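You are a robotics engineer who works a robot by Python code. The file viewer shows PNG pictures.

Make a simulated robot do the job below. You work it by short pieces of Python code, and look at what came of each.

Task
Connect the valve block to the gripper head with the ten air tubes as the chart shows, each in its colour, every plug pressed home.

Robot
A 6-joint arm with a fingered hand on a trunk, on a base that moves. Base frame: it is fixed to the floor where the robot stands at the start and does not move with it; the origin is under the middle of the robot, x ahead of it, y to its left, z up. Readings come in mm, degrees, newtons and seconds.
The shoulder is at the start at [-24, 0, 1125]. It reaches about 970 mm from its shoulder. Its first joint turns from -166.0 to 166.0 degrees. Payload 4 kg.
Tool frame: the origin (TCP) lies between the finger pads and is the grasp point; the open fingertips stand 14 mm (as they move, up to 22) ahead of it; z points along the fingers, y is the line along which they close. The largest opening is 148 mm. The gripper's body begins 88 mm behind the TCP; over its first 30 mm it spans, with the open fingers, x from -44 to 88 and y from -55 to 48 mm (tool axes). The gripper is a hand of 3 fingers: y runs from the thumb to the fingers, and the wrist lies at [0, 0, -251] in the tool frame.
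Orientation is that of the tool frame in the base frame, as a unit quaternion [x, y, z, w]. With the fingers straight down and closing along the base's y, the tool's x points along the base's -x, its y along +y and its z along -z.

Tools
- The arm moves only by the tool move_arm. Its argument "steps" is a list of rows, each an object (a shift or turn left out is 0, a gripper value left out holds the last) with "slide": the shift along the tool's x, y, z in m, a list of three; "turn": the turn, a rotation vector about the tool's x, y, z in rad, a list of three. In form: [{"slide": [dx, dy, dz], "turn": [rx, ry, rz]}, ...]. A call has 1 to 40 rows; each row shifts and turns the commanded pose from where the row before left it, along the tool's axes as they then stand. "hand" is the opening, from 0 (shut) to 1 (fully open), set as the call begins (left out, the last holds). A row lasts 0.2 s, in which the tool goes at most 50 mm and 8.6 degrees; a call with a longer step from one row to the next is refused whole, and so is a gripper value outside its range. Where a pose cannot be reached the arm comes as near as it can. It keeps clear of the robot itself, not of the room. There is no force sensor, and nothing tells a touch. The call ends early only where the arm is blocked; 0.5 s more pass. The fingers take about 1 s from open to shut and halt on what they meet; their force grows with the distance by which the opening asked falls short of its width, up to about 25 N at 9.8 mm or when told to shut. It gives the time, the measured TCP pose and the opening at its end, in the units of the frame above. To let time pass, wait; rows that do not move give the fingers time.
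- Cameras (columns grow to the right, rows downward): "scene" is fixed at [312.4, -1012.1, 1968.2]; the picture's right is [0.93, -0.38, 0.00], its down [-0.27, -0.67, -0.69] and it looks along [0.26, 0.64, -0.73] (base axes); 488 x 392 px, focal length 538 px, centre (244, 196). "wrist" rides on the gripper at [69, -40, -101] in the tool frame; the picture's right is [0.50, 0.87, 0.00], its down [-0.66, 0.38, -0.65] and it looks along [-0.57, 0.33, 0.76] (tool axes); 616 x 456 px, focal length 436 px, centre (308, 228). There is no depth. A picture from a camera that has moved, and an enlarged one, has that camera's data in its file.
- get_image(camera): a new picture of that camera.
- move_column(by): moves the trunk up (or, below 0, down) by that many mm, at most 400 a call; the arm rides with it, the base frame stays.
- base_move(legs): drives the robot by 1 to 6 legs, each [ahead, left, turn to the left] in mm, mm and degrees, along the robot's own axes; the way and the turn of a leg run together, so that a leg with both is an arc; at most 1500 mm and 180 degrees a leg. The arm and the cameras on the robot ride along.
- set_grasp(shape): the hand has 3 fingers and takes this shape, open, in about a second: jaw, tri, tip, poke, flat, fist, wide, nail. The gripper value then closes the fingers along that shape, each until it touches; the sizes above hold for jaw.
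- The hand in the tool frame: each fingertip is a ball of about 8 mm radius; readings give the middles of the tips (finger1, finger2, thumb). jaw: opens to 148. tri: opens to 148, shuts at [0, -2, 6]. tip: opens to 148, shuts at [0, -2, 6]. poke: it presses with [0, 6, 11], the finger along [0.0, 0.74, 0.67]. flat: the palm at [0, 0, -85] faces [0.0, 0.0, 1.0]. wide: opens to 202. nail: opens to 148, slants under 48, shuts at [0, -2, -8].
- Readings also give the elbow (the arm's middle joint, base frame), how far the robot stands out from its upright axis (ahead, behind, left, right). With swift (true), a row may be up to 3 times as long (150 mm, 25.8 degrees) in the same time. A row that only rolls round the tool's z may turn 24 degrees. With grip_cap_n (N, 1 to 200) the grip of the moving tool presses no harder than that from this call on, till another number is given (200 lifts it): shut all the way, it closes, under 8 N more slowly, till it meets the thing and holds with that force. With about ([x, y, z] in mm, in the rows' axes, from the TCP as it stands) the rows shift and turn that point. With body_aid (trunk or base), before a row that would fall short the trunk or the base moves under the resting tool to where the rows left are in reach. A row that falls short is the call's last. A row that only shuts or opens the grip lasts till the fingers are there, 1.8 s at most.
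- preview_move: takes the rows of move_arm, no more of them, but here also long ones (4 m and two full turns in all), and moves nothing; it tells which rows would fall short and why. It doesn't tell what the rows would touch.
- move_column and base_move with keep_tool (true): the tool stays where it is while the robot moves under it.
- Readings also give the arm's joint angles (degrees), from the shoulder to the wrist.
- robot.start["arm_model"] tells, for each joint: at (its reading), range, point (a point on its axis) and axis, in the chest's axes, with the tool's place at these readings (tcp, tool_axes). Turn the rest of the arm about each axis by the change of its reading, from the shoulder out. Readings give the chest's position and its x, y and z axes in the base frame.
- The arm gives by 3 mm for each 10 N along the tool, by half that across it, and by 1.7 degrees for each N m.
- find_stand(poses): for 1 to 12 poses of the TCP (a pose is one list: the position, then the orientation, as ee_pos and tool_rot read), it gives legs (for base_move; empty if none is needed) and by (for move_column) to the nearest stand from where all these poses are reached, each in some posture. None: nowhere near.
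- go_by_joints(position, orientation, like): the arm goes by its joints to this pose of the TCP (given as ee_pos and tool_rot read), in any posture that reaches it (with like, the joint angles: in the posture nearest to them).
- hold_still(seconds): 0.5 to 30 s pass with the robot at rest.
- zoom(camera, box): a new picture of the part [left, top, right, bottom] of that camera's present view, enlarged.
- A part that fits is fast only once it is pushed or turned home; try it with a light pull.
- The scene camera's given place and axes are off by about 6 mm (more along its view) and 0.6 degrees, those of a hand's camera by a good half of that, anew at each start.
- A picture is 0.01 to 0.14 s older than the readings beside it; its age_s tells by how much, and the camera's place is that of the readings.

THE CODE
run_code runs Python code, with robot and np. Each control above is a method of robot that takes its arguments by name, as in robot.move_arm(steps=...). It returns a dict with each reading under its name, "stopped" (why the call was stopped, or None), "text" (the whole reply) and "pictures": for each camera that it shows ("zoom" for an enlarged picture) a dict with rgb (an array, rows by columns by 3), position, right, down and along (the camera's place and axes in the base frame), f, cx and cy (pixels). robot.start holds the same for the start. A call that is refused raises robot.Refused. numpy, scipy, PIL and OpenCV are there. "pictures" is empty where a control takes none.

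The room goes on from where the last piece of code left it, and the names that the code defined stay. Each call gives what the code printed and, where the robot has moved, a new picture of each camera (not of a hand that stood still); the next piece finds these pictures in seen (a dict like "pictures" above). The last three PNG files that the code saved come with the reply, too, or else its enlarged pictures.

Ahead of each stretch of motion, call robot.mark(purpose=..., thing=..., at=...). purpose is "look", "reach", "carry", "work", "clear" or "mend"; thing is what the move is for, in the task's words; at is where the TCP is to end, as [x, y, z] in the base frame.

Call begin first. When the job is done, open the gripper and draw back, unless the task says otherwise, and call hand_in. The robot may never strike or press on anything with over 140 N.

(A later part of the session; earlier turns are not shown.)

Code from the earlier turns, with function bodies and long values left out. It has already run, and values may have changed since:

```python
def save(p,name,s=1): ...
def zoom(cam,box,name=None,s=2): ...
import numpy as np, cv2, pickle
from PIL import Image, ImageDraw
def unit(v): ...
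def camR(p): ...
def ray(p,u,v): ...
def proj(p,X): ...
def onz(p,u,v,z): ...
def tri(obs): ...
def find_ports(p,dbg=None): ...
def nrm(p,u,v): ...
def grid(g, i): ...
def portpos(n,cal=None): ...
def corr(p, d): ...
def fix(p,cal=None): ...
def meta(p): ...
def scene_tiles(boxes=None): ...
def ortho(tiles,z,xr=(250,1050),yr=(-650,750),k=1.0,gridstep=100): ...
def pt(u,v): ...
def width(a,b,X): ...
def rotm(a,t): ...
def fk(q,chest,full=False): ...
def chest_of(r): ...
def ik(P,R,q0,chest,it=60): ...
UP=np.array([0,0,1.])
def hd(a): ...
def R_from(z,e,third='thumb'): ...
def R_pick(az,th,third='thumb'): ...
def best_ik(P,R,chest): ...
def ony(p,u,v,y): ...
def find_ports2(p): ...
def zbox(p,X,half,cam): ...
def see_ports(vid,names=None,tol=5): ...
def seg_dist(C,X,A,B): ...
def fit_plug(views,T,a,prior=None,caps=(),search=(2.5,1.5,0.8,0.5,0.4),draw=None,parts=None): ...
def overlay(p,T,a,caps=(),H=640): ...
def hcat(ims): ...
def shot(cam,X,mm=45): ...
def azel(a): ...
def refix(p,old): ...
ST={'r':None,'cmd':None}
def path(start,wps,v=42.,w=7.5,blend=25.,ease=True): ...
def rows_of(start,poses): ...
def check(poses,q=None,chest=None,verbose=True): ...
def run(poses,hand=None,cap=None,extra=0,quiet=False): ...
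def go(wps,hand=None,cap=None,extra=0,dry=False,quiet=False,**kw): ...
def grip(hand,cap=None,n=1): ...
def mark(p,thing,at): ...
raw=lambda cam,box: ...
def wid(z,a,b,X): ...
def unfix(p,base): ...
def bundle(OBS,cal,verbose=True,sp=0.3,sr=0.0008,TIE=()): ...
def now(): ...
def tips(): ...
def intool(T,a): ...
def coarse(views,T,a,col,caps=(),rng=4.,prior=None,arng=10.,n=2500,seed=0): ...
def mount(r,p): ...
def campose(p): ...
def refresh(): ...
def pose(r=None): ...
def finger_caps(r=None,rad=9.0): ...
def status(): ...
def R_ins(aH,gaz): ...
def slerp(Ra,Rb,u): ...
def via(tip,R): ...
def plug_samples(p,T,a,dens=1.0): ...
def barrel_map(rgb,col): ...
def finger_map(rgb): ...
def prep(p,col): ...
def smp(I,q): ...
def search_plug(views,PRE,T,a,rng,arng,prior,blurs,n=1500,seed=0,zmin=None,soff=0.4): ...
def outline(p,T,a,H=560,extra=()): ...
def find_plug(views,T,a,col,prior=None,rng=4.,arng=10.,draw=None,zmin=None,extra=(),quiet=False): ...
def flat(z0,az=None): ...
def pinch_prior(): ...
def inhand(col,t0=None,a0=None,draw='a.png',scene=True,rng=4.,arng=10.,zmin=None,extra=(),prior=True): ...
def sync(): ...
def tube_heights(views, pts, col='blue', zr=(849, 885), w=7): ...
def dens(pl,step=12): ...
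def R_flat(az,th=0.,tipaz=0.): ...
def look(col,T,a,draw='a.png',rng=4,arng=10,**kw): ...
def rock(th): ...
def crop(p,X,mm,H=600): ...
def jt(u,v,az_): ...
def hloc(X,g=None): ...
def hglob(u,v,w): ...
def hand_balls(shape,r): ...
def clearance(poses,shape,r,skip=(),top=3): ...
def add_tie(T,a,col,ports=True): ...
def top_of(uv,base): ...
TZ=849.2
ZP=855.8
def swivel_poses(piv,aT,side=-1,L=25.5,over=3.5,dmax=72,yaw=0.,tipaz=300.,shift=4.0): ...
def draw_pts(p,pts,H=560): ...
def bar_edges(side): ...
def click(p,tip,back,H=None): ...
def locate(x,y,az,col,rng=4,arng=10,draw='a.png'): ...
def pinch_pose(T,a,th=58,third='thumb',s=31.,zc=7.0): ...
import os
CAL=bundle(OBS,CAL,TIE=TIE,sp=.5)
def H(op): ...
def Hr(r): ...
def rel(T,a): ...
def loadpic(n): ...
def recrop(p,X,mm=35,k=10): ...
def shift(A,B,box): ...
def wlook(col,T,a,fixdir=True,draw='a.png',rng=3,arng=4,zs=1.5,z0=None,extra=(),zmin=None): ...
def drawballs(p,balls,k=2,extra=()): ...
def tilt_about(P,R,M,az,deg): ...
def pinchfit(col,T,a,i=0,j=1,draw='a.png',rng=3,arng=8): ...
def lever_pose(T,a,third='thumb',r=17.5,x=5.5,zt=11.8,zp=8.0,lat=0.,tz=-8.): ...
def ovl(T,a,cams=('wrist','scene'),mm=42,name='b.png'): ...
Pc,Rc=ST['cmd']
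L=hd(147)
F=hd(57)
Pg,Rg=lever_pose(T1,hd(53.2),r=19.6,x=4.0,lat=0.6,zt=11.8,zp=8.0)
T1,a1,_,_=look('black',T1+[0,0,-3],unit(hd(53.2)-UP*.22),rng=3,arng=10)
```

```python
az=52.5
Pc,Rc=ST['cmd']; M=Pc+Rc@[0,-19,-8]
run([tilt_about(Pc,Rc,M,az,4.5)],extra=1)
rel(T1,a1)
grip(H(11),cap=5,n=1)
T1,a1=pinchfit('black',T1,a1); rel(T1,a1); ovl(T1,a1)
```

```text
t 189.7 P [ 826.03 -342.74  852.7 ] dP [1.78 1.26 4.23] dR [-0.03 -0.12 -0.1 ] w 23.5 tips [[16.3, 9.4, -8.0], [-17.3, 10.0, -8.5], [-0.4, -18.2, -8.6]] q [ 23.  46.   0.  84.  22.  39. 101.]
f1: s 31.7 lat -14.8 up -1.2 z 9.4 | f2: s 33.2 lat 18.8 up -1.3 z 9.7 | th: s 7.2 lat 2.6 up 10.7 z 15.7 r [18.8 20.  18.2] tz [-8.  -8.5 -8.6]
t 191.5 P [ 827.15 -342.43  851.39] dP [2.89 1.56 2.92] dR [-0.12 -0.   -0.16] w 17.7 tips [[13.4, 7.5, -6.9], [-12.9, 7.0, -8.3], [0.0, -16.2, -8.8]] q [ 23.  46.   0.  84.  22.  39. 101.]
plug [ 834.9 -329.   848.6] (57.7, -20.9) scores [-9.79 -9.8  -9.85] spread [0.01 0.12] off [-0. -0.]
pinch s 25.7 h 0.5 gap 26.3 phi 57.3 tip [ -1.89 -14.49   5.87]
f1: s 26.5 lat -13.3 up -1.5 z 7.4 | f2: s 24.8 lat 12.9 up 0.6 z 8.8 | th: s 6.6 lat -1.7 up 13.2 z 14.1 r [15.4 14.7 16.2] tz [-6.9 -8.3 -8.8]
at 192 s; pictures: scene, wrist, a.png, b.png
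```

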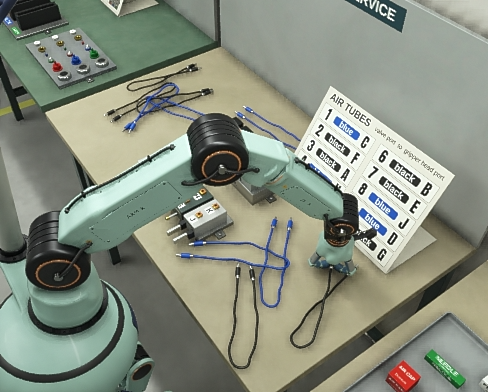

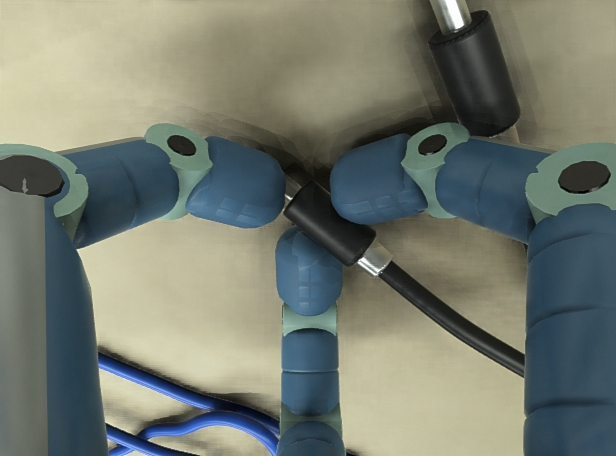

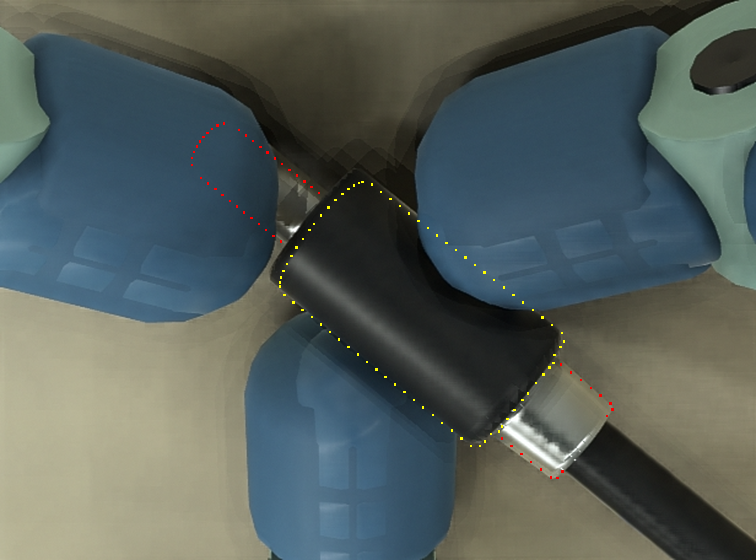

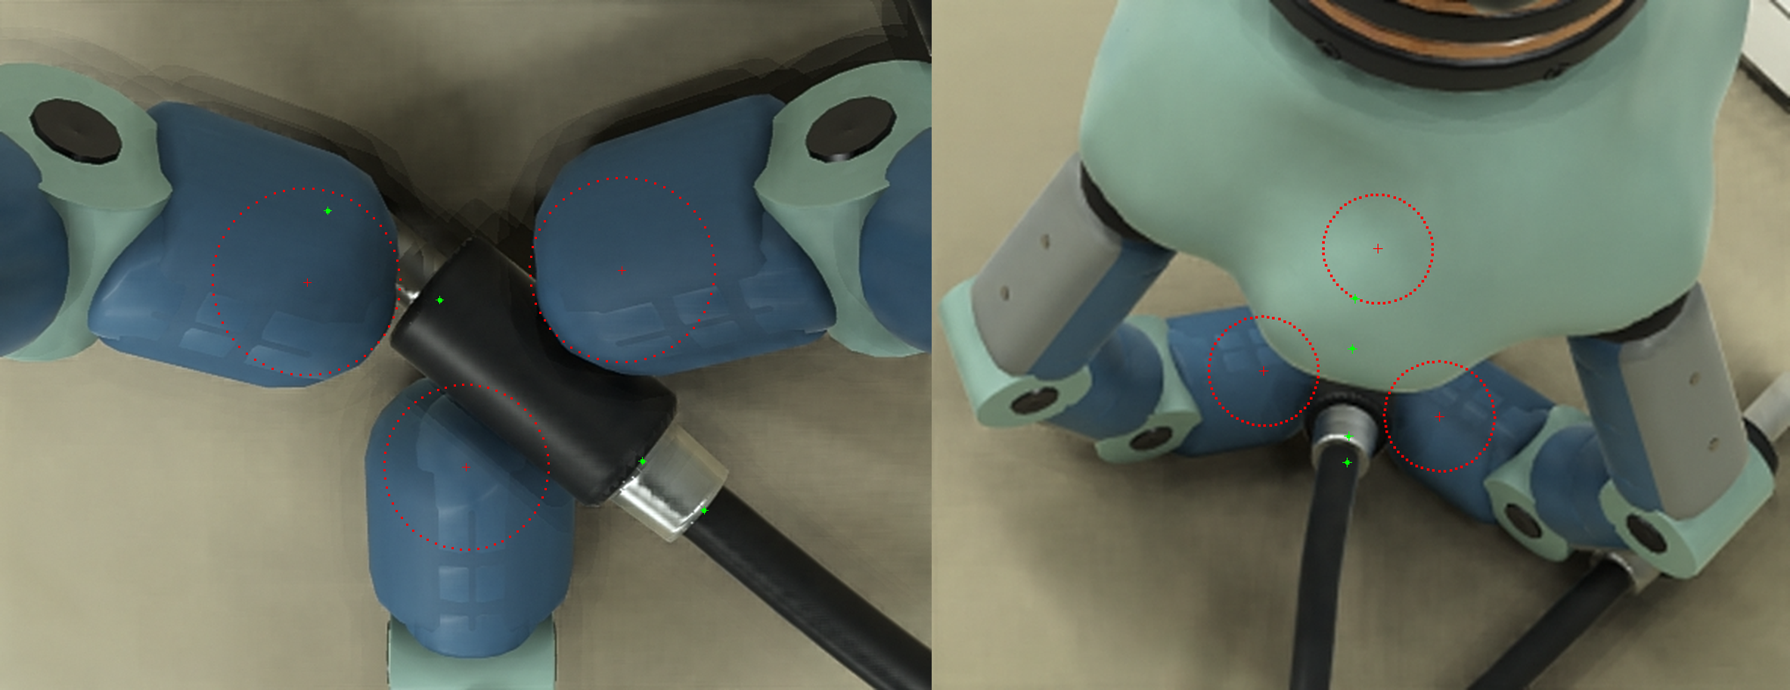

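```python
Pc,Rc=ST['cmd']; M=Pc+Rc@[0,7.3,-8]
wps=[]
for d,u in ((5,4),(12,7),(20,9),(28,11),(35,12)):
    p_,r_=tilt_about(Pc,Rc,M,az,d); wps.append((p_+UP*u,r_))
P,R=pose(); t0,b0=R.T@(T1-P),R.T@a1
run(wps,extra=1)
P,R=pose(); b=np.array([0,-np.sin(np.radians(40)),np.cos(np.radians(40))])
T1,a1=pinchfit('black',P+R@([0,4,-8]+b*26),R@b,rng=4,arng=20); rel(T1,a1)
```

```text
t 193.4 P [ 827.33 -342.12  866.74] dP [1.83 0.26 0.08] dR [-0.26  0.06 -0.25] w 15.0 tips [[13.4, 6.0, -9.4], [-11.6, 5.7, -9.1], [0.3, -15.7, -9.9]] q [35. 48.  0. 95. 79. 50. 41.]
plug [ 836.73 -329.3   873.22] (55.1, 9.1) scores [11.07 11.06 11.06] spread [0.03 0.02] off [0. 0.]
pinch s 27.0 h 0.1 gap 25.0 phi 52.5 tip [ -0.21 -15.62   7.12]
f1: s 27.7 lat -12.6 up 0.1 z 19.7 | f2: s 26.3 lat 12.4 up -0.3 z 19.5 | th: s 10.3 lat 0.1 up 13.5 z 35.8 r [14.7 12.9 15.7] tz [-9.4 -9.1 -9.9]
at 193 s; pictures: scene, wrist, a.png
```

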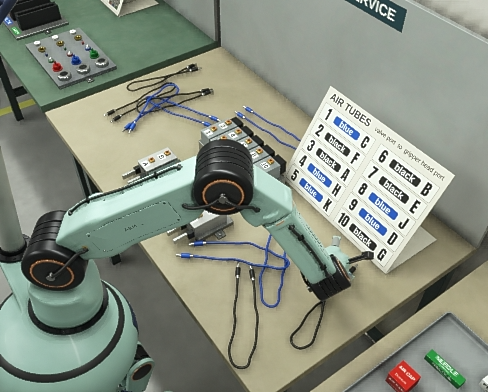

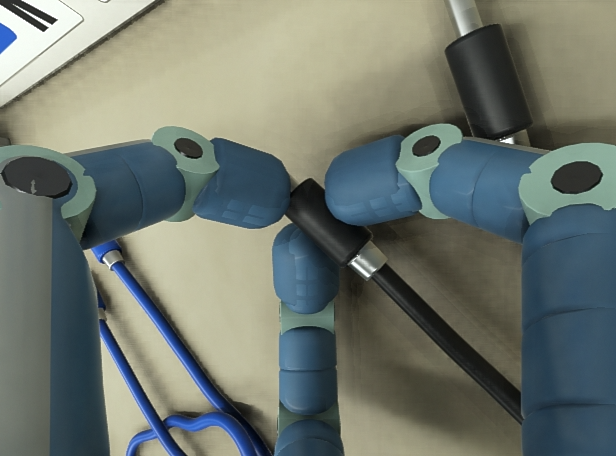

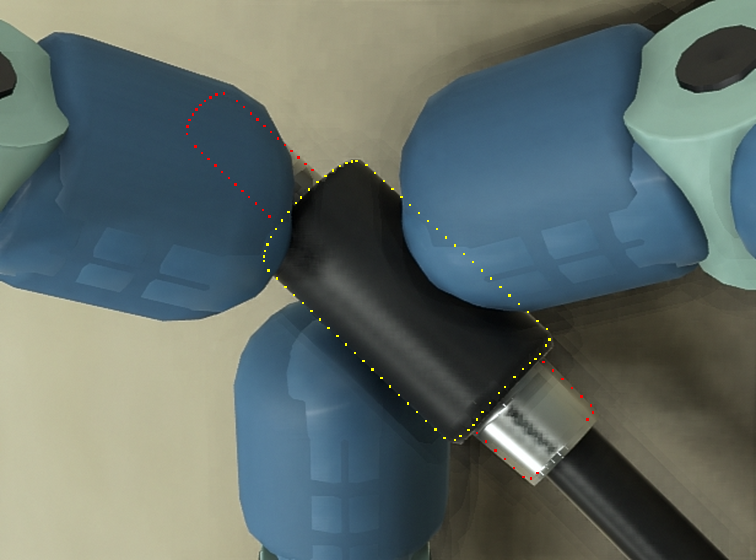

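```python
fs=sorted([f[:-4] for f in os.listdir('pics') if f.endswith('wrist.png')],key=lambda s:int(s.split('_')[0]))
for n in fs[-45:]:
    p=loadpic(n)
    if p['position'][2]>1010: ref=fix(p); print(n,np.round(p['position']))
px=[(356,55),(366,72),(376,87),(390,109),(402,129),(414,151),(436,192),(448,216),(456,240)]
S=np.array([onz(ref,u,v,TZ+3) for u,v in px]); print(S, [azel(unit(S[i]-S[i+1]))[0] for i in range(len(S)-1)])
im=Image.fromarray(ref['rgb']).resize((1232,912)); d=ImageDraw.Draw(im)
for u,v in px: d.ellipse([2*u-2,2*v-2,2*u+2,2*v+2],fill=(255,0,0))
w=fix(robot.get_image(camera='wrist')['pictures']['wrist']); im2=Image.fromarray(w['rgb']).resize((1232,912)); d=ImageDraw.Draw(im2)
for u,v in proj(w,S): d.ellipse([2*u-3,2*v-3,2*u+3,2*v+3],fill=(255,0,0))
hcat([im,im2]).resize((1848,684)).save('a.png')
print(tips(),pose()[0])
```

```text
622_wrist [ 887. -396. 1012.]
624_wrist [ 887. -396. 1011.]
625_wrist [ 887. -396. 1011.]
628_wrist [ 887. -396. 1011.]
[[ 839.36 -391.38  852.2 ]
 [ 833.27 -394.86  852.2 ]
 [ 827.66 -398.47  852.2 ]
 [ 819.06 -403.77  852.2 ]
 [ 810.82 -408.57  852.2 ]
 [ 801.26 -413.69  852.2 ]
 [ 781.84 -423.94  852.2 ]
 [ 769.37 -430.15  852.2 ]
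 [ 755.96 -435.07  852.2 ]] [29.7, 32.8, 31.6, 30.3, 28.2, 27.8, 26.5, 20.2]
[[ 831.36 -358.94  868.95]
 [ 811.7  -343.48  868.72]
 [ 829.58 -339.35  884.95]] [ 827.33 -342.12  866.74]
at 193 s; pictures: a.png
```

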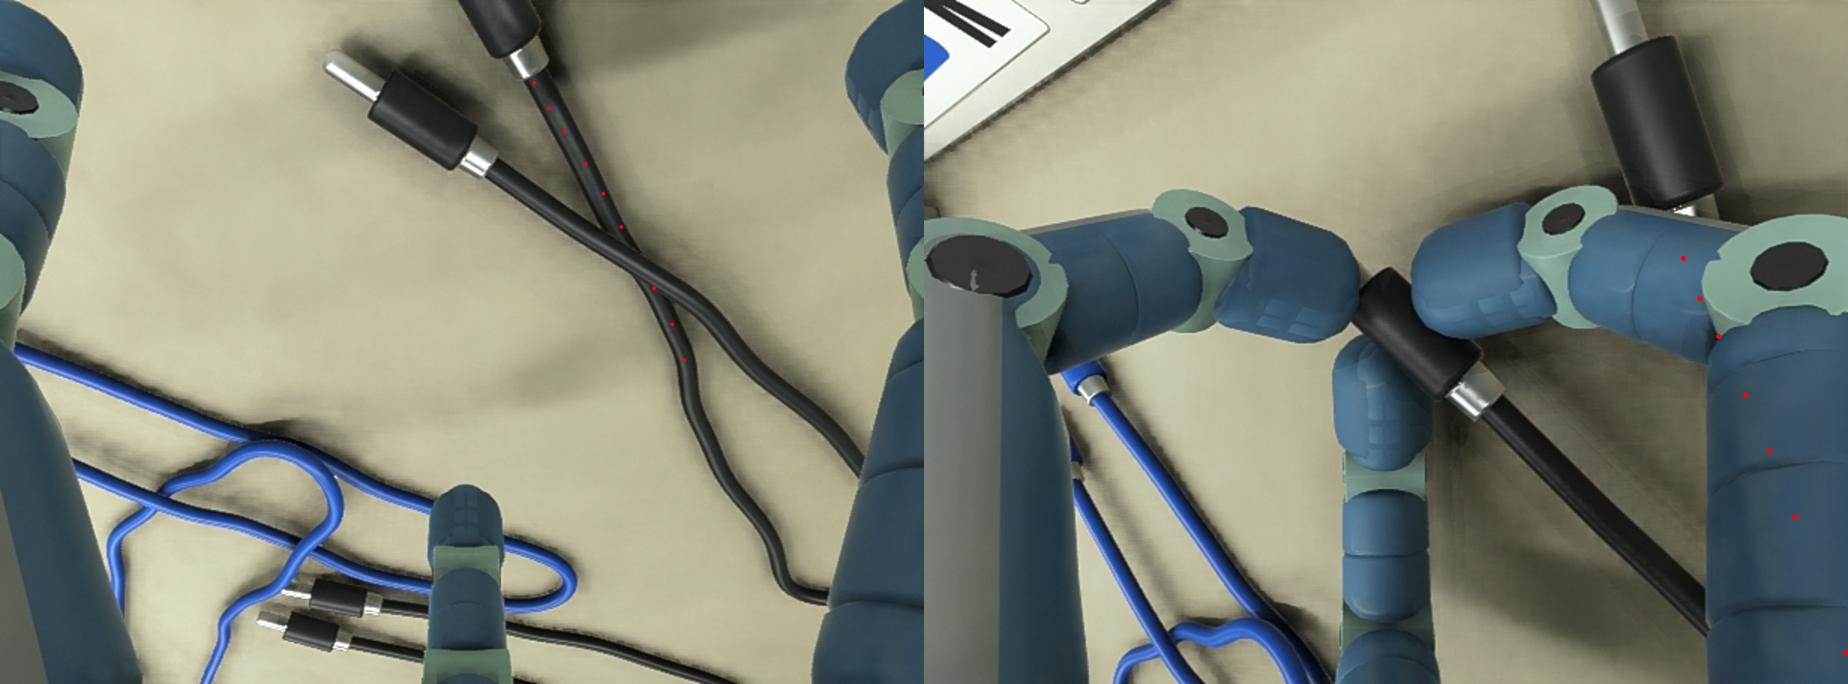

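```python
sync(); P,R=pose(); mt=np.array([0,6.5,-9.])
t0,b0=R.T@(T1-P),R.T@a1
R2=R_pick(31.5,30); M2=np.array([815,-406,TZ+20.]); P2=M2-R2@mt
mark('carry','black air tube plug',P2)
go([(P2,R2,9)],w=4)
P,R=pose(); T1,a1=pinchfit('black',P+R@t0,R@b0,rng=3,arng=8); rel(T1,a1)
w=fix(robot.get_image(camera='wrist')['pictures']['wrist']); im2=Image.fromarray(w['rgb']).resize((1232,912),Image.LANCZOS); d=ImageDraw.Draw(im2)
for u,v in proj(w,S): d.ellipse([2*u-3,2*v-3,2*u+3,2*v+3],fill=(255,0,0))
for s_ in (0,14,27,38):
    X=T1-a1*s_; X[2]=TZ+3; u,v=proj(w,X); d.ellipse([2*u-3,2*v-3,2*u+3,2*v+3],fill=(0,255,0))
im2.save('b.png')
```

```text
rows 9 ik err 0.04 end [33. 42.  0. 98. 66. 30. 72.] min [33. 42.  0. 95. 66. 30. 41.] max [35. 48.  0. 98. 79. 50. 72.] step 5.0
t 195.5 P [ 824.13 -400.01  864.04] dP [ 0.49  0.7  -0.61] dR [ 0.18 -0.    0.  ] w 14.9 tips [[13.4, 6.0, -9.4], [-11.9, 5.5, -8.9], [0.3, -15.7, -9.9]] q [33. 42.  0. 98. 66. 30. 72.]
plug [ 838.4  -390.23  865.57] (35.1, -7.1) scores [9.26 9.22 9.22] spread [0.26 0.07] off [0. 0.]
pinch s 27.1 h -0.1 gap 25.3 phi 52.9 tip [ -0.88 -15.71   7.34]
f1: s 28.2 lat -12.6 up 0.1 z 19.9 | f2: s 26.0 lat 12.6 up 0.2 z 19.8 | th: s 10.5 lat -0.7 up 13.7 z 31.3 r [14.7 13.1 15.7] tz [-9.4 -8.9 -9.9]
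at 196 s; pictures: scene, wrist, a.png, b.png
```

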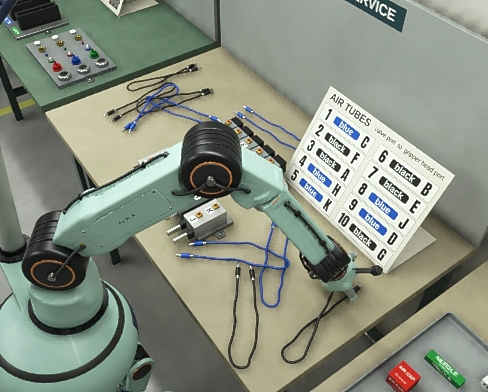

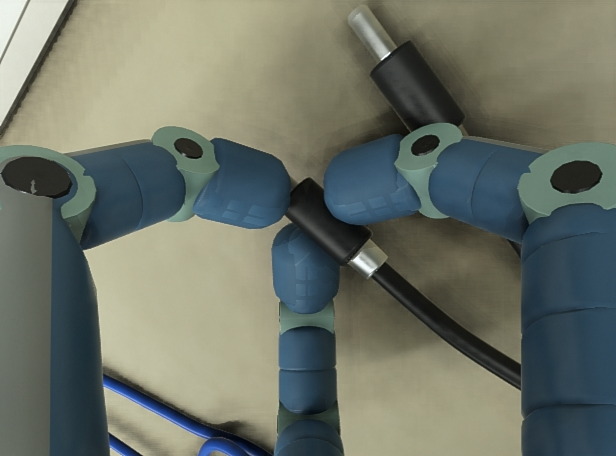

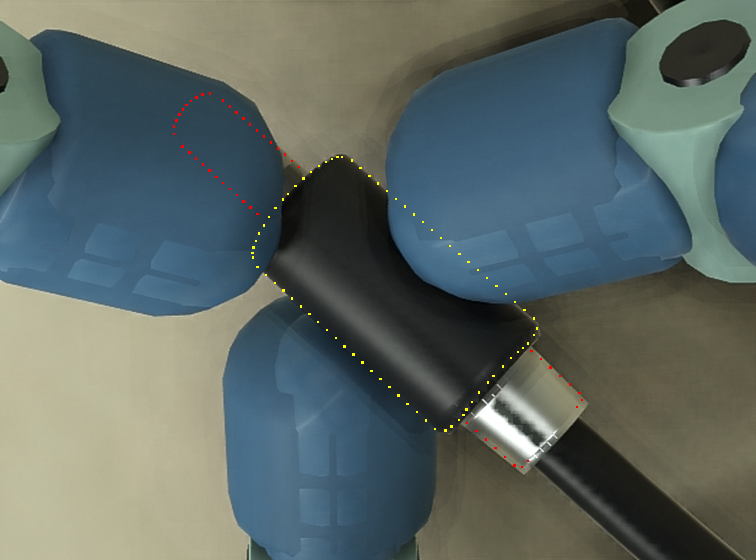

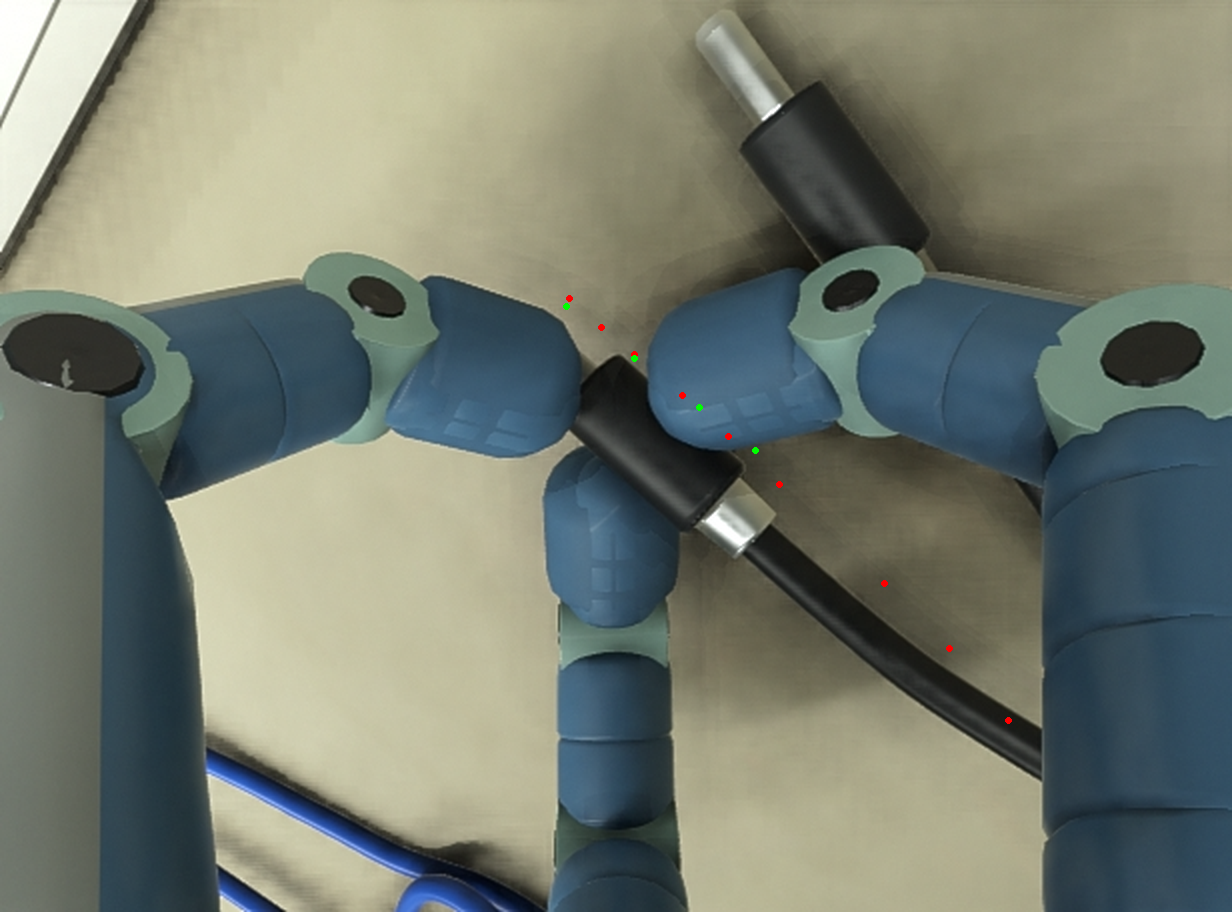

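```python
def vglob(u,v,w):
    g=CAL['V']; c,s_=np.cos(g[3]),np.sin(g[3]); return np.array([g[0]+c*u-s_*v,g[1]+s_*u+c*v,TZ+w])
def frame_view(p,glob,w,ur,vr,k=8,step=10):
    us=np.arange(ur[1],ur[0],-1/k); vs=np.arange(vr[1],vr[0],-1/k); o=glob(0,0,w); eu=glob(1,0,w)-o; ev=glob(0,1,w)-o
    X=o+us[:,None,None]*eu+vs[None,:,None]*ev; uv=(proj(p,X)-.5).astype(np.float32)
    im=Image.fromarray(cv2.remap(p['rgb'],uv[...,0],uv[...,1],cv2.INTER_CUBIC)); d=ImageDraw.Draw(im)
    for u in range(int(np.ceil(ur[0]/step))*step,ur[1],step):
        for v in range(int(np.ceil(vr[0]/step))*step,vr[1],step):
            x,y=(vr[1]-v)*k,(ur[1]-u)*k; d.line([x-3,y,x+3,y],fill=(255,0,0)); d.line([x,y-3,x,y+3],fill=(255,0,0))
            if u%20==0 and v%20==0: d.text((x+3,y+2),f'{u},{v}',fill=(200,0,0))
    return im
z1=shot('scene',vglob(-30,-110,94),60)
w05=fix(loadpic('478_wrist'))
hcat([frame_view(z1,vglob,94.2,(-70,10),(-150,-70)),frame_view(w05,vglob,94.2,(-70,10),(-150,-70))]).save('a.png')
Image.fromarray(shot('scene',vglob(0,-110,60),110)['rgb']).resize((976,784),Image.LANCZOS).save('b.png')
```

```text
at 196 s; pictures: a.png, b.png
```

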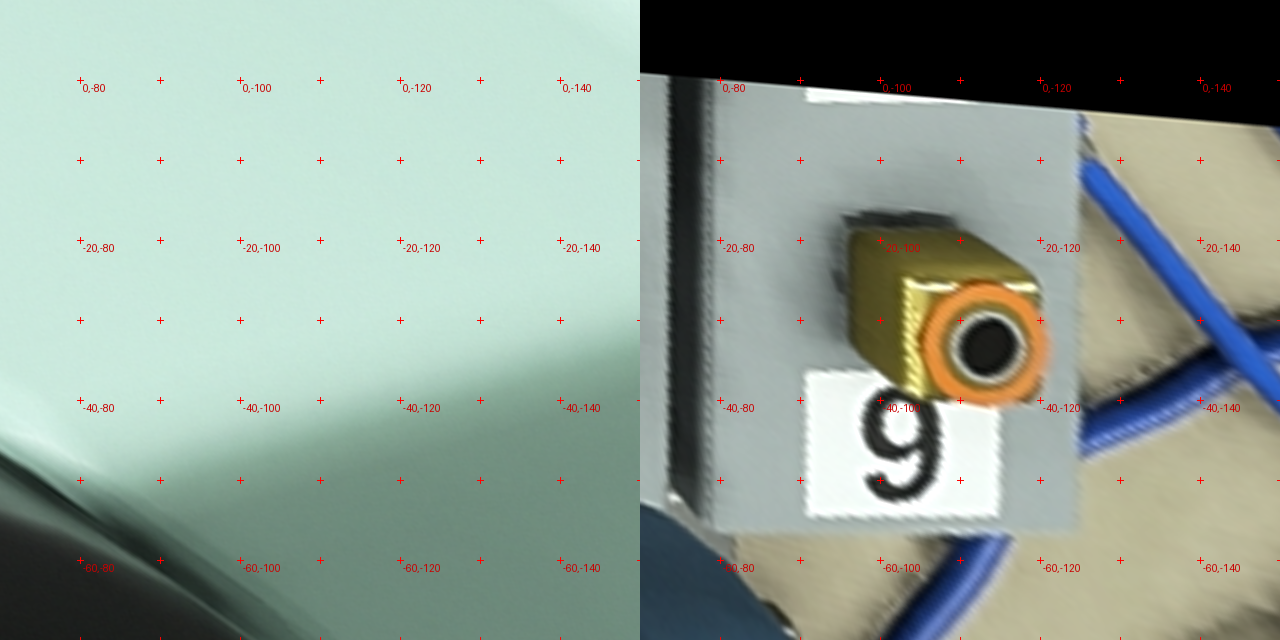

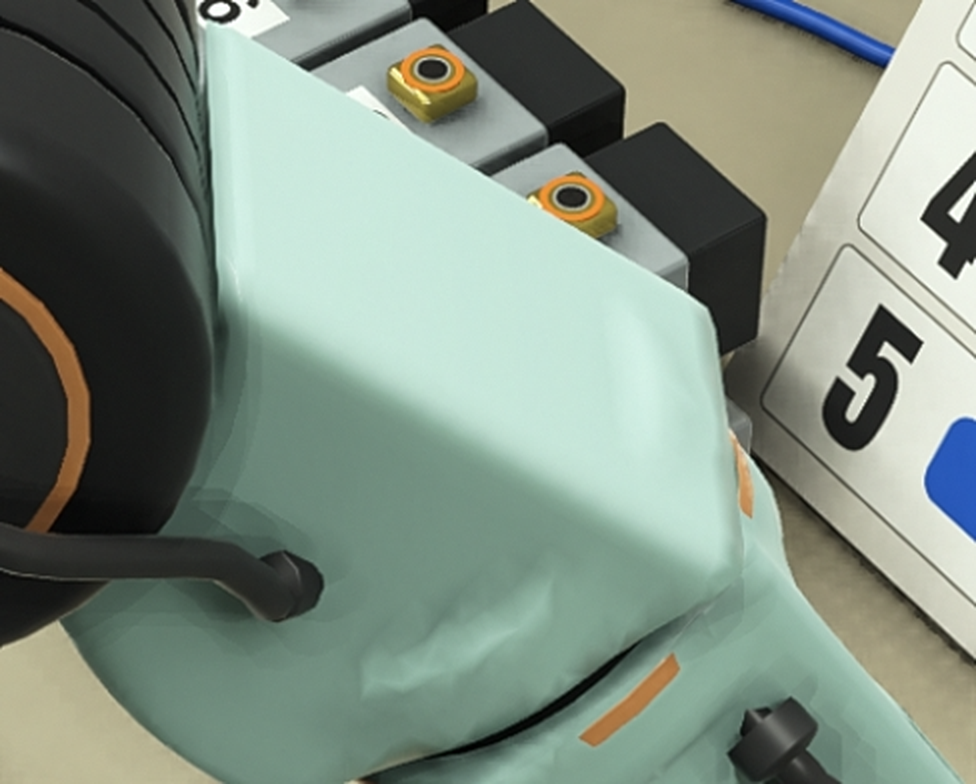

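```python
sync(); P,R=pose(); t0,b0=R.T@(T1-P),R.T@a1
AP=vglob(-56.5,-125,94.2); azc=np.degrees(CAL['V'][3])+45
R2=R_pick(azc,39); M2=AP-hd(azc)*3+UP*15; P2=M2-R2@mt
wps=[(np.array([790,-330,TZ+75]),slerp(R,R2,.3),18),(P2-hd(azc)*25+UP*10+[10,-30,0],R2,24),(P2,R2,14)]
ps=go(wps,dry=True,w=4); print(clearance(ps,'nail',14.5))
mark('carry','black air tube plug',P2)
go(wps,w=4)
P,R=pose(); T1,a1=pinchfit('black',P+R@t0,R@b0,rng=3,arng=8); rel(T1,a1)
def dots(p,pts,k=2):
    im=Image.fromarray(p['rgb']).resize((p['rgb'].shape[1]*k,p['rgb'].shape[0]*k),Image.LANCZOS); d=ImageDraw.Draw(im)
    for X,c in pts:
        for u,v in proj(p,np.atleast_2d(X)): d.ellipse([k*u-2,k*v-2,k*u+2,k*v+2],fill=c)
    return im
E=[vglob(-56.5+t,-125,94.2) for t in range(0,50,4)]+[vglob(-56.5,-125+t,94.2) for t in range(0,44,4)]
Z=[np.r_[(T1-a1*s_)[:2],AP[2]] for s_ in (0,14,27,38)]
dots(shot('wrist',AP+hd(azc)*10,55),[(E,(255,0,0)),(Z,(0,255,0)),(portpos('9'),(255,255,0))]).save('b.png')
```

```text
rows 21 ik err 0.04 end [  2.  23.   0. 120.  89.  28.  52.] min [ 2. 21.  0. 98. 66. 28. 52.] max [ 33.  42.   0. 122.  89.  33.  72.] step 2.0
every row is in reach
fingertips at the last pose, as now bent (base frame): [[725.0, -76.0, 959.0], [704.0, -62.0, 960.0], [722.0, -55.0, 973.0]]
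[('valve', (6.5, 'f10', 20)), ('vbase', (53.3, 'f10', 20)), ('mod', (56.8, 'f21', 20))]
rows 21 ik err 0.04 end [  2.  23.   0. 120.  89.  28.  52.] min [ 2. 21.  0. 98. 66. 28. 52.] max [ 33.  42.   0. 122.  89.  33.  72.] step 2.0
t 200.2 P [717.81 -59.92 953.31] dP [-2.23  1.33 -2.19] dR [-0.03  0.15  0.05] w 14.9 tips [[12.4, 5.4, -9.6], [-11.9, 5.6, -9.0], [0.3, -15.7, -9.9]] q [  1.  23.   0. 120.  89.  27.  52.]
plug [722.46 -43.69 957.07] (69.2, 10.2) scores [8.99 8.97 8.97] spread [0.07 0.04] off [0. 0.]
pinch s 26.4 h -4.8 gap 24.3 phi 62.0 tip [ -4.46 -15.03   7.3 ]
f1: s 28.6 lat -11.7 up 5.5 z 108.2 | f2: s 24.1 lat 12.1 up 4.1 z 107.6 | th: s 8.4 lat -2.8 up 15.5 z 121.7 r [13.5 13.2 15.7] tz [-9.6 -9.  -9.9]
at 201 s; pictures: scene, wrist, a.png, b.png
```

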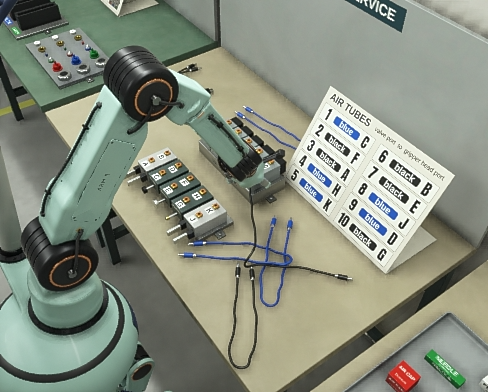

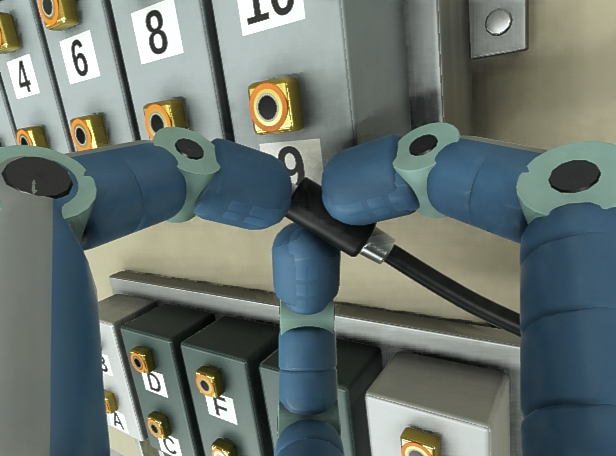

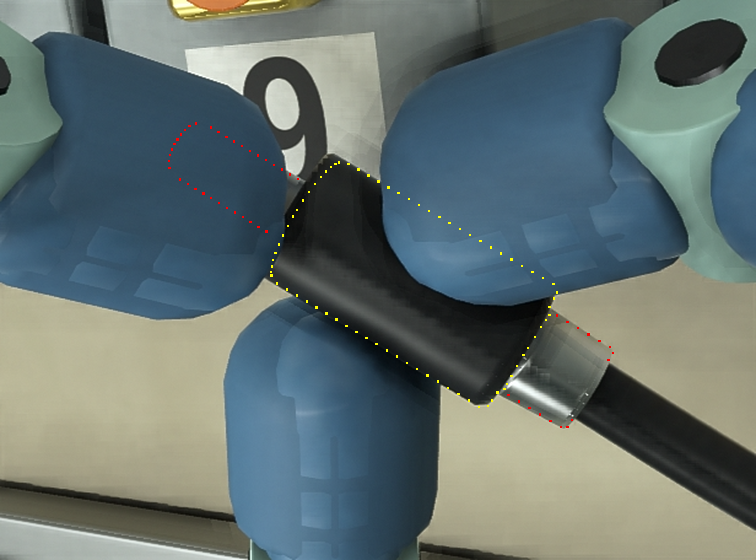

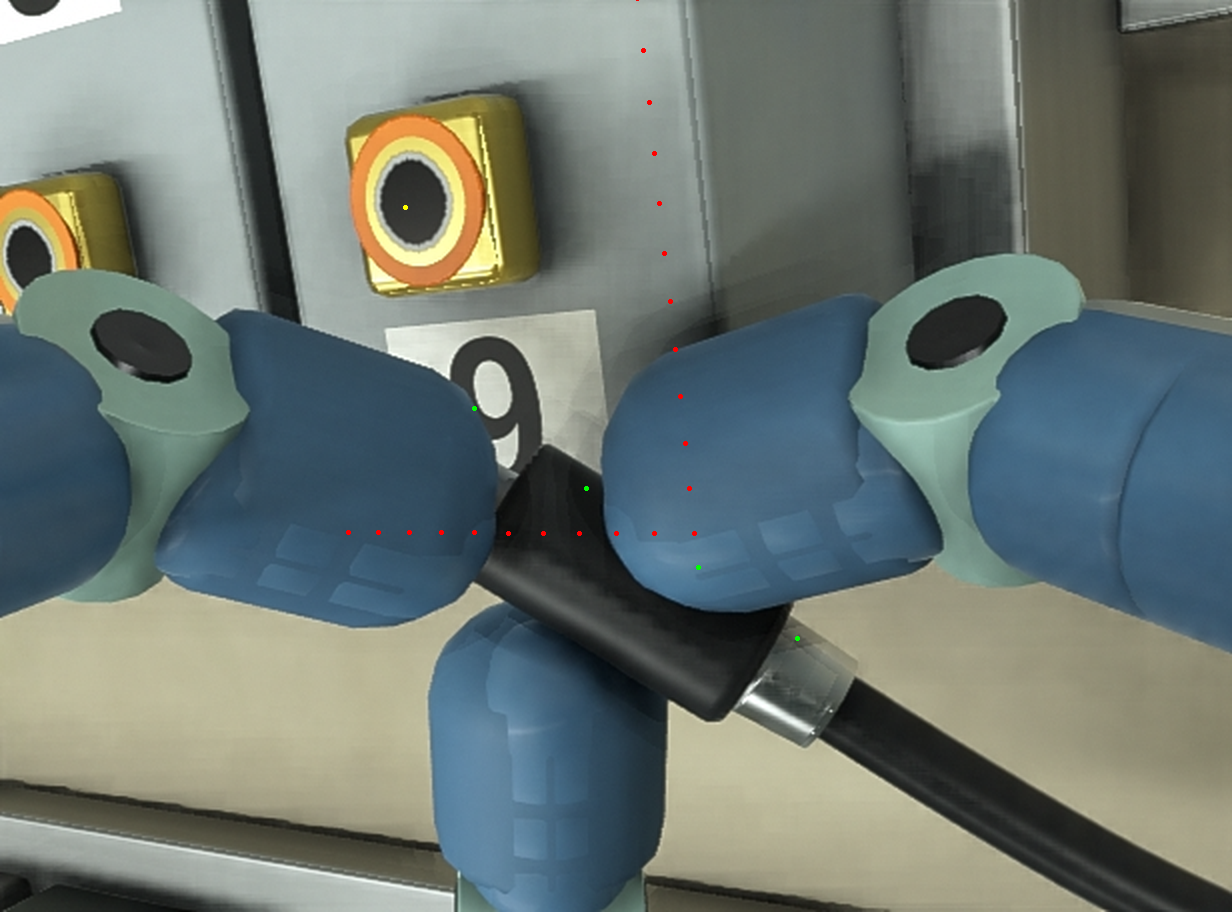

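```python
sync(); P,R=pose(); X=tips(); M=(X[0]+X[1])/2; mt=R.T@(M-P)
APr=vglob(-57.3,-127.6,93); print(hloc(M,CAL['V']))
Mx=APr-hd(azc)*3.0
wps=[]
for z_,th in ((12,39),(8.5,42),(6,47),(3.5,54),(1.5,61),(0.3,67)):
    Rr=R_pick(azc,th); wps.append((Mx+UP*z_-Rr@mt,Rr))
check(wps)
mark('work','black air tube plug',wps[-1][0])
run(wps,extra=1)
P,R=pose(); T1,a1=pinchfit('black',Mx+UP*6.5+hd(azc)*26.5,hd(azc),rng=4,arng=15); rel(T1,a1)
```

```text
[ -59.75 -125.1   107.99]
rows 6 ik err 0.07 end [ 10.  36.   0. 127. 121.  63.  10.] min [  1.  23.   0. 120.  89.  27.  10.] max [ 10.  36.   0. 127. 121.  63.  52.] step 10.0
t 202.7 P [721.61 -66.96 945.87] dP [ 1.96 -3.13  1.94] dR [-0.35 -0.07 -0.03] w 15.3 tips [[11.8, 4.4, -9.2], [-12.9, 4.1, -9.6], [-0.4, -16.0, -9.8]] q [ 10.  35.   0. 127. 120.  62.  10.]
plug [728.72 -53.86 957.61] (59.1, 25.7) scores [4.27 4.19 4.19] spread [13.73  0.14] off [ 0. -0.]
pinch s 27.9 h -0.2 gap 24.7 phi 49.0 tip [ -0.7  -16.67   9.04]
f1: s 27.9 lat -12.3 up 0.0 z 96.3 | f2: s 27.8 lat 12.4 up 0.3 z 96.6 | th: s 12.9 lat -0.1 up 13.8 z 115.2 r [12.6 13.5 16. ] tz [-9.2 -9.6 -9.8]
at 203 s; pictures: scene, wrist, a.png
```

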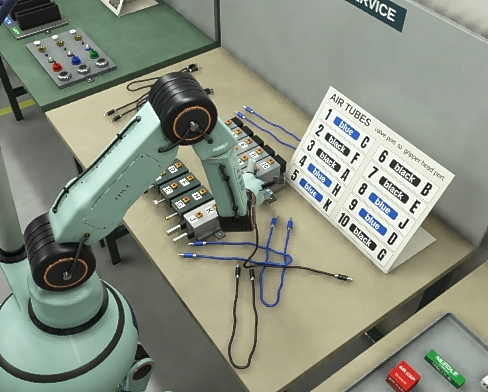

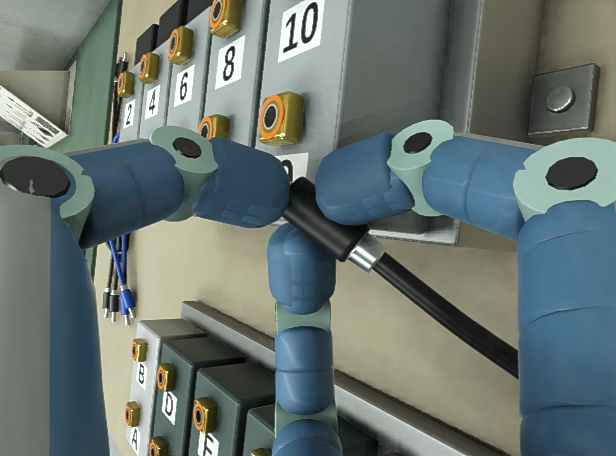

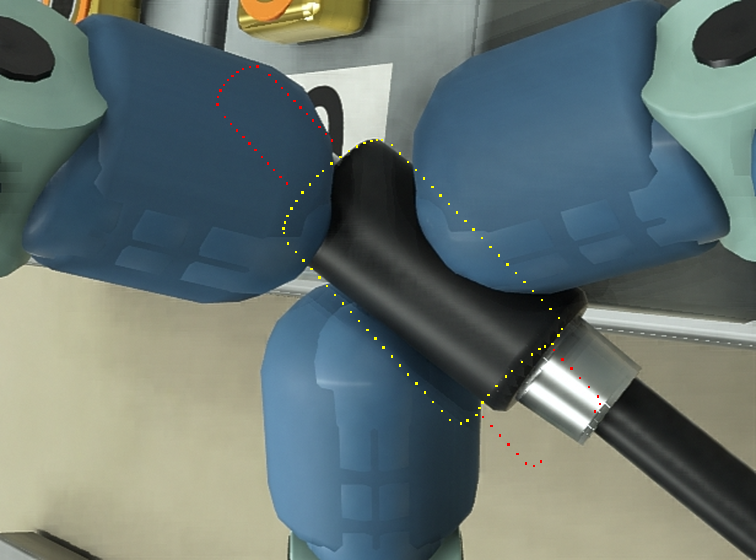

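```python
sync(); P,R=pose()
b=unit([-.15,-.83,.54]); Tg=P+R@([0,5,-7]+b*25)
v=shot('wrist',Tg-R@b*24,34)
T1,a1=find_plug([v],Tg,R@b,'black',rng=3,arng=10,draw='a.png'); rel(T1,a1); print(R.T@(T1-P),R.T@a1)
X=tips(); print(hloc(X,CAL['V']), hloc([T1-a1*s_ for s_ in (0,14,26,38)],CAL['V']))
E=[vglob(-57.5+t,-126.3,93) for t in range(0,50,4)]+[vglob(-57.5,-126.3+t,93) for t in range(0,44,4)]+[vglob(-57.5,-126.3,93-t) for t in range(0,44,4)]
dots(shot('wrist',AP+hd(azc)*5,50),[(E,(255,0,0)),(portpos('9'),(255,255,0))]).save('b.png')
```

```text
plug [726.5  -55.92 960.15] (67.1, 32.3) scores [13.03 13.03 13.02] spread [0.03 0.07] off [0. 0.]
f1: s 28.0 lat -10.0 up 0.4 z 96.3 | f2: s 25.0 lat 14.5 up -1.2 z 96.6 | th: s 10.1 lat 1.1 up 11.5 z 115.2 r [12.6 13.5 16. ] tz [-9.2 -9.6 -9.8]
[ -1.52 -17.86   5.36] [-0.12 -0.82  0.56]
[[ -49.73 -141.03   96.31]
 [ -67.36 -123.73   96.64]
 [ -53.09 -127.04  115.24]] [[ -43.5  -115.9   110.95]
 [ -50.55 -125.4   103.48]
 [ -56.59 -133.56   97.07]
 [ -62.64 -141.71   90.67]]
at 203 s; pictures: a.png, b.png
```

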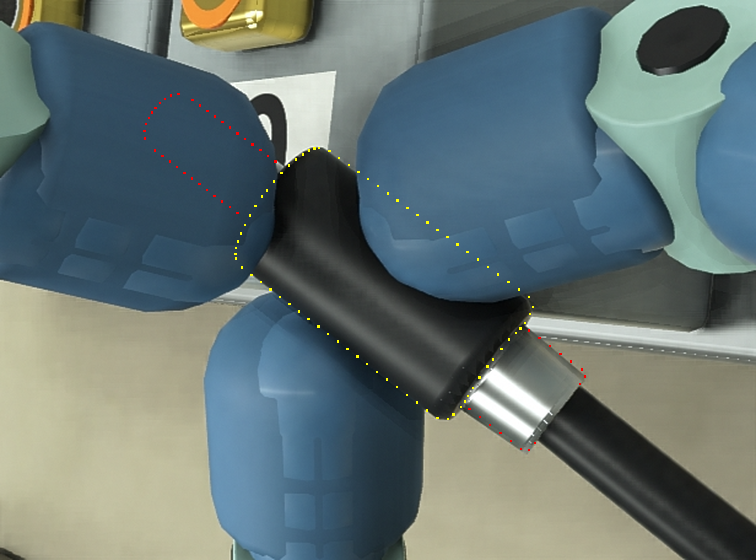

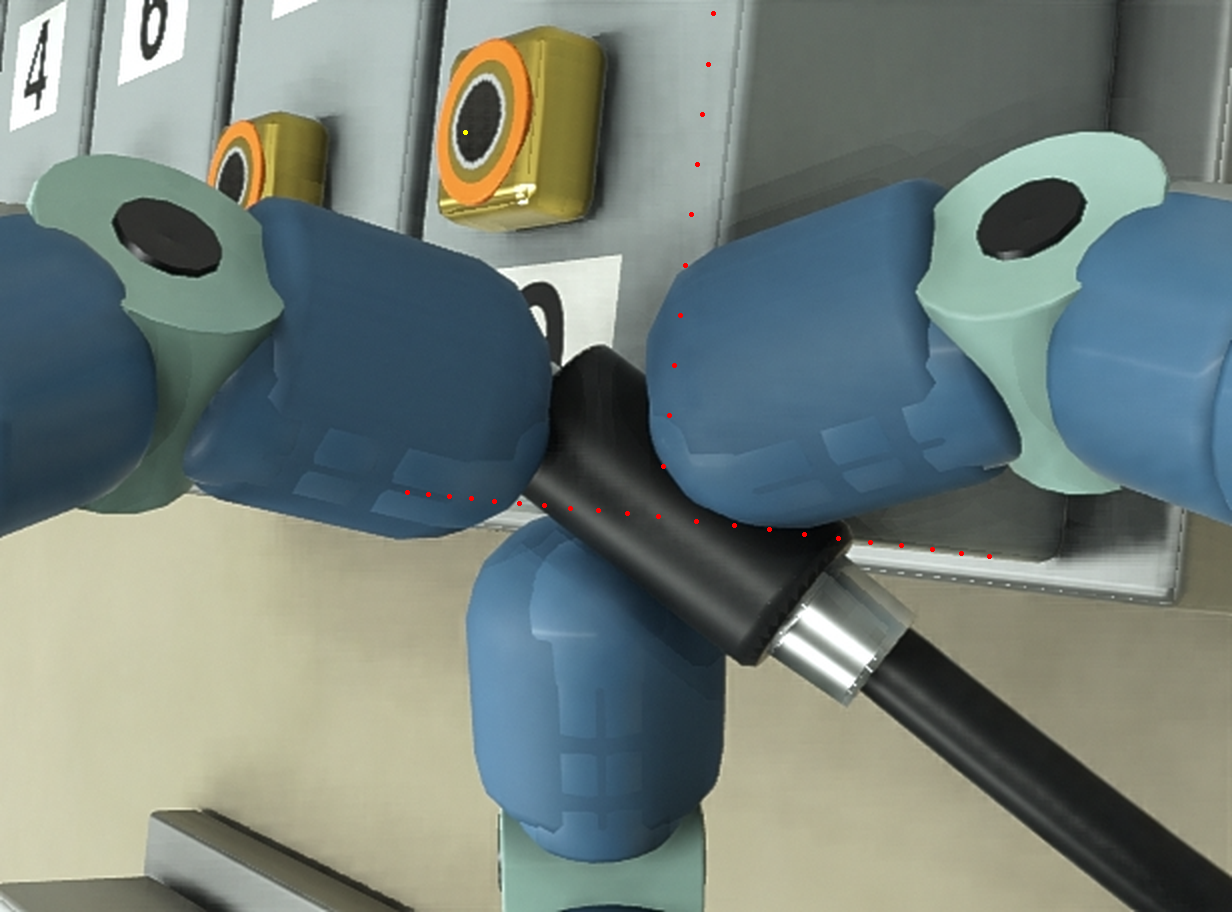

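```python
Pc,Rc=ST['cmd']; F=hd(azc); L=hd(azc+90)
run([(Pc+L*1.5+F*.5-UP*1.5,Rc),(Pc+L*2+F*1.7-UP*4.5,Rc),(Pc+L*2+F*2.7-UP*7.5,Rc)],extra=2)
P,R=pose(); b=unit([0,-.62,.78]); Tg=P+R@([0,1,-8]+b*26)
v=shot('wrist',Tg-R@b*24,34)
T1,a1=find_plug([v],Tg,R@b,'black',rng=4,arng=20,draw='a.png'); rel(T1,a1); print(R.T@(T1-P),R.T@a1)
X=tips(); print(hloc(X,CAL['V']))
```

```text
t 203.9 P [718.14 -62.63 941.38] dP [-3.17  0.99  3.01] dR [ 0.39  0.02 -0.03] w 16.2 tips [[11.3, 4.8, -9.2], [-9.9, 0.8, -13.5], [0.2, -16.9, -9.8]] q [  9.  36.   0. 127. 121.  63.   9.]
plug [731.9  -49.13 955.21] (40.4, 28.1) scores [8.65 6.84 6.82] spread [4.53 4.69] off [-0.  0.]
f1: s 29.4 lat -15.3 up -0.9 z 91.4 | f2: s 34.7 lat 4.1 up 8.0 z 96.7 | th: s 16.3 lat -2.3 up 15.0 z 111.6 r [12.3  9.9 16.9] tz [ -9.2 -13.5  -9.8]
[  4.71 -20.01  11.82] [ 0.28 -0.76  0.59]
[[ -52.55 -135.75   91.35]
 [ -69.22 -122.43   96.7 ]
 [ -54.8  -122.3   111.57]]
at 205 s; pictures: scene, wrist, a.png
```

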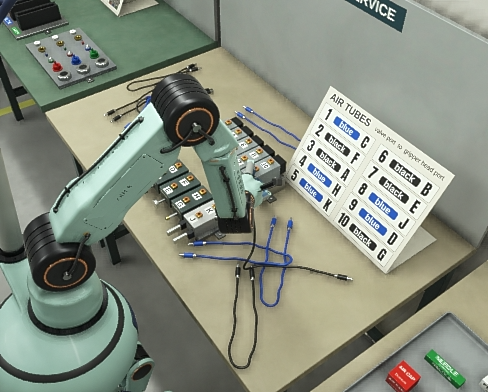

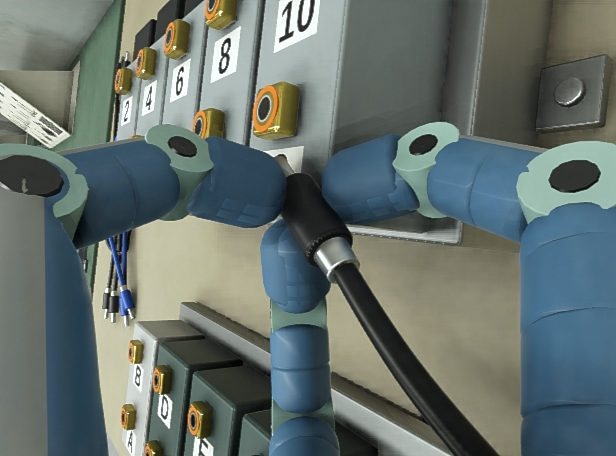

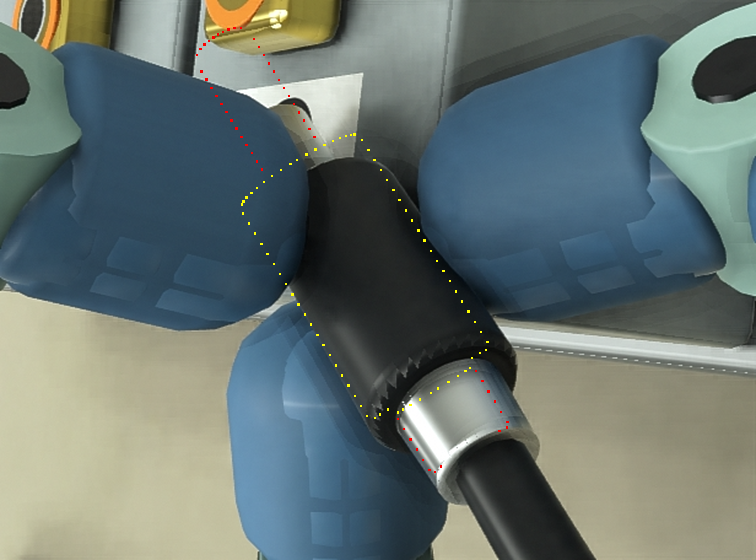

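```python
Pc,Rc=ST['cmd']
mark('carry','black air tube plug',Pc+UP*14)
run([(Pc+UP*5-F*1,Rc),(Pc+UP*10-F*2,Rc),(Pc+UP*14-F*2,Rc)],extra=1)
P,R=pose(); b=unit([0,-.6,.8]); Tg=P+R@([0,0,-8]+b*21)
v=shot('wrist',Tg-R@b*24,34)
T1,a1=find_plug([v],Tg,R@b,'black',rng=4,arng=15,draw='a.png'); rel(T1,a1); print(R.T@(T1-P),R.T@a1)
```

```text
t 205.8 P [719.23 -62.17 951.46] dP [-1.04  3.16 -0.91] dR [0.27 0.03 0.19] w 13.4 tips [[11.6, 2.4, -10.1], [-11.8, 6.9, -7.1], [0.4, -15.4, -9.1]] q [ 10.  34.   0. 128. 120.  62.  11.]
plug [725.7  -49.85 958.34] (59.7, 4.0) scores [13.02 13.02 12.74] spread [0.04 0.18] off [-0. -0.]
f1: s 24.6 lat -12.1 up -3.4 z 104.0 | f2: s 23.6 lat 11.3 up -8.9 z 98.7 | th: s 15.5 lat -1.0 up 11.9 z 120.0 r [11.8 13.7 15.4] tz [-10.1  -7.1  -9.1]
[ -0.84 -11.77  10.08] [-0.01 -0.45  0.89]
at 206 s; pictures: scene, wrist, a.png
```

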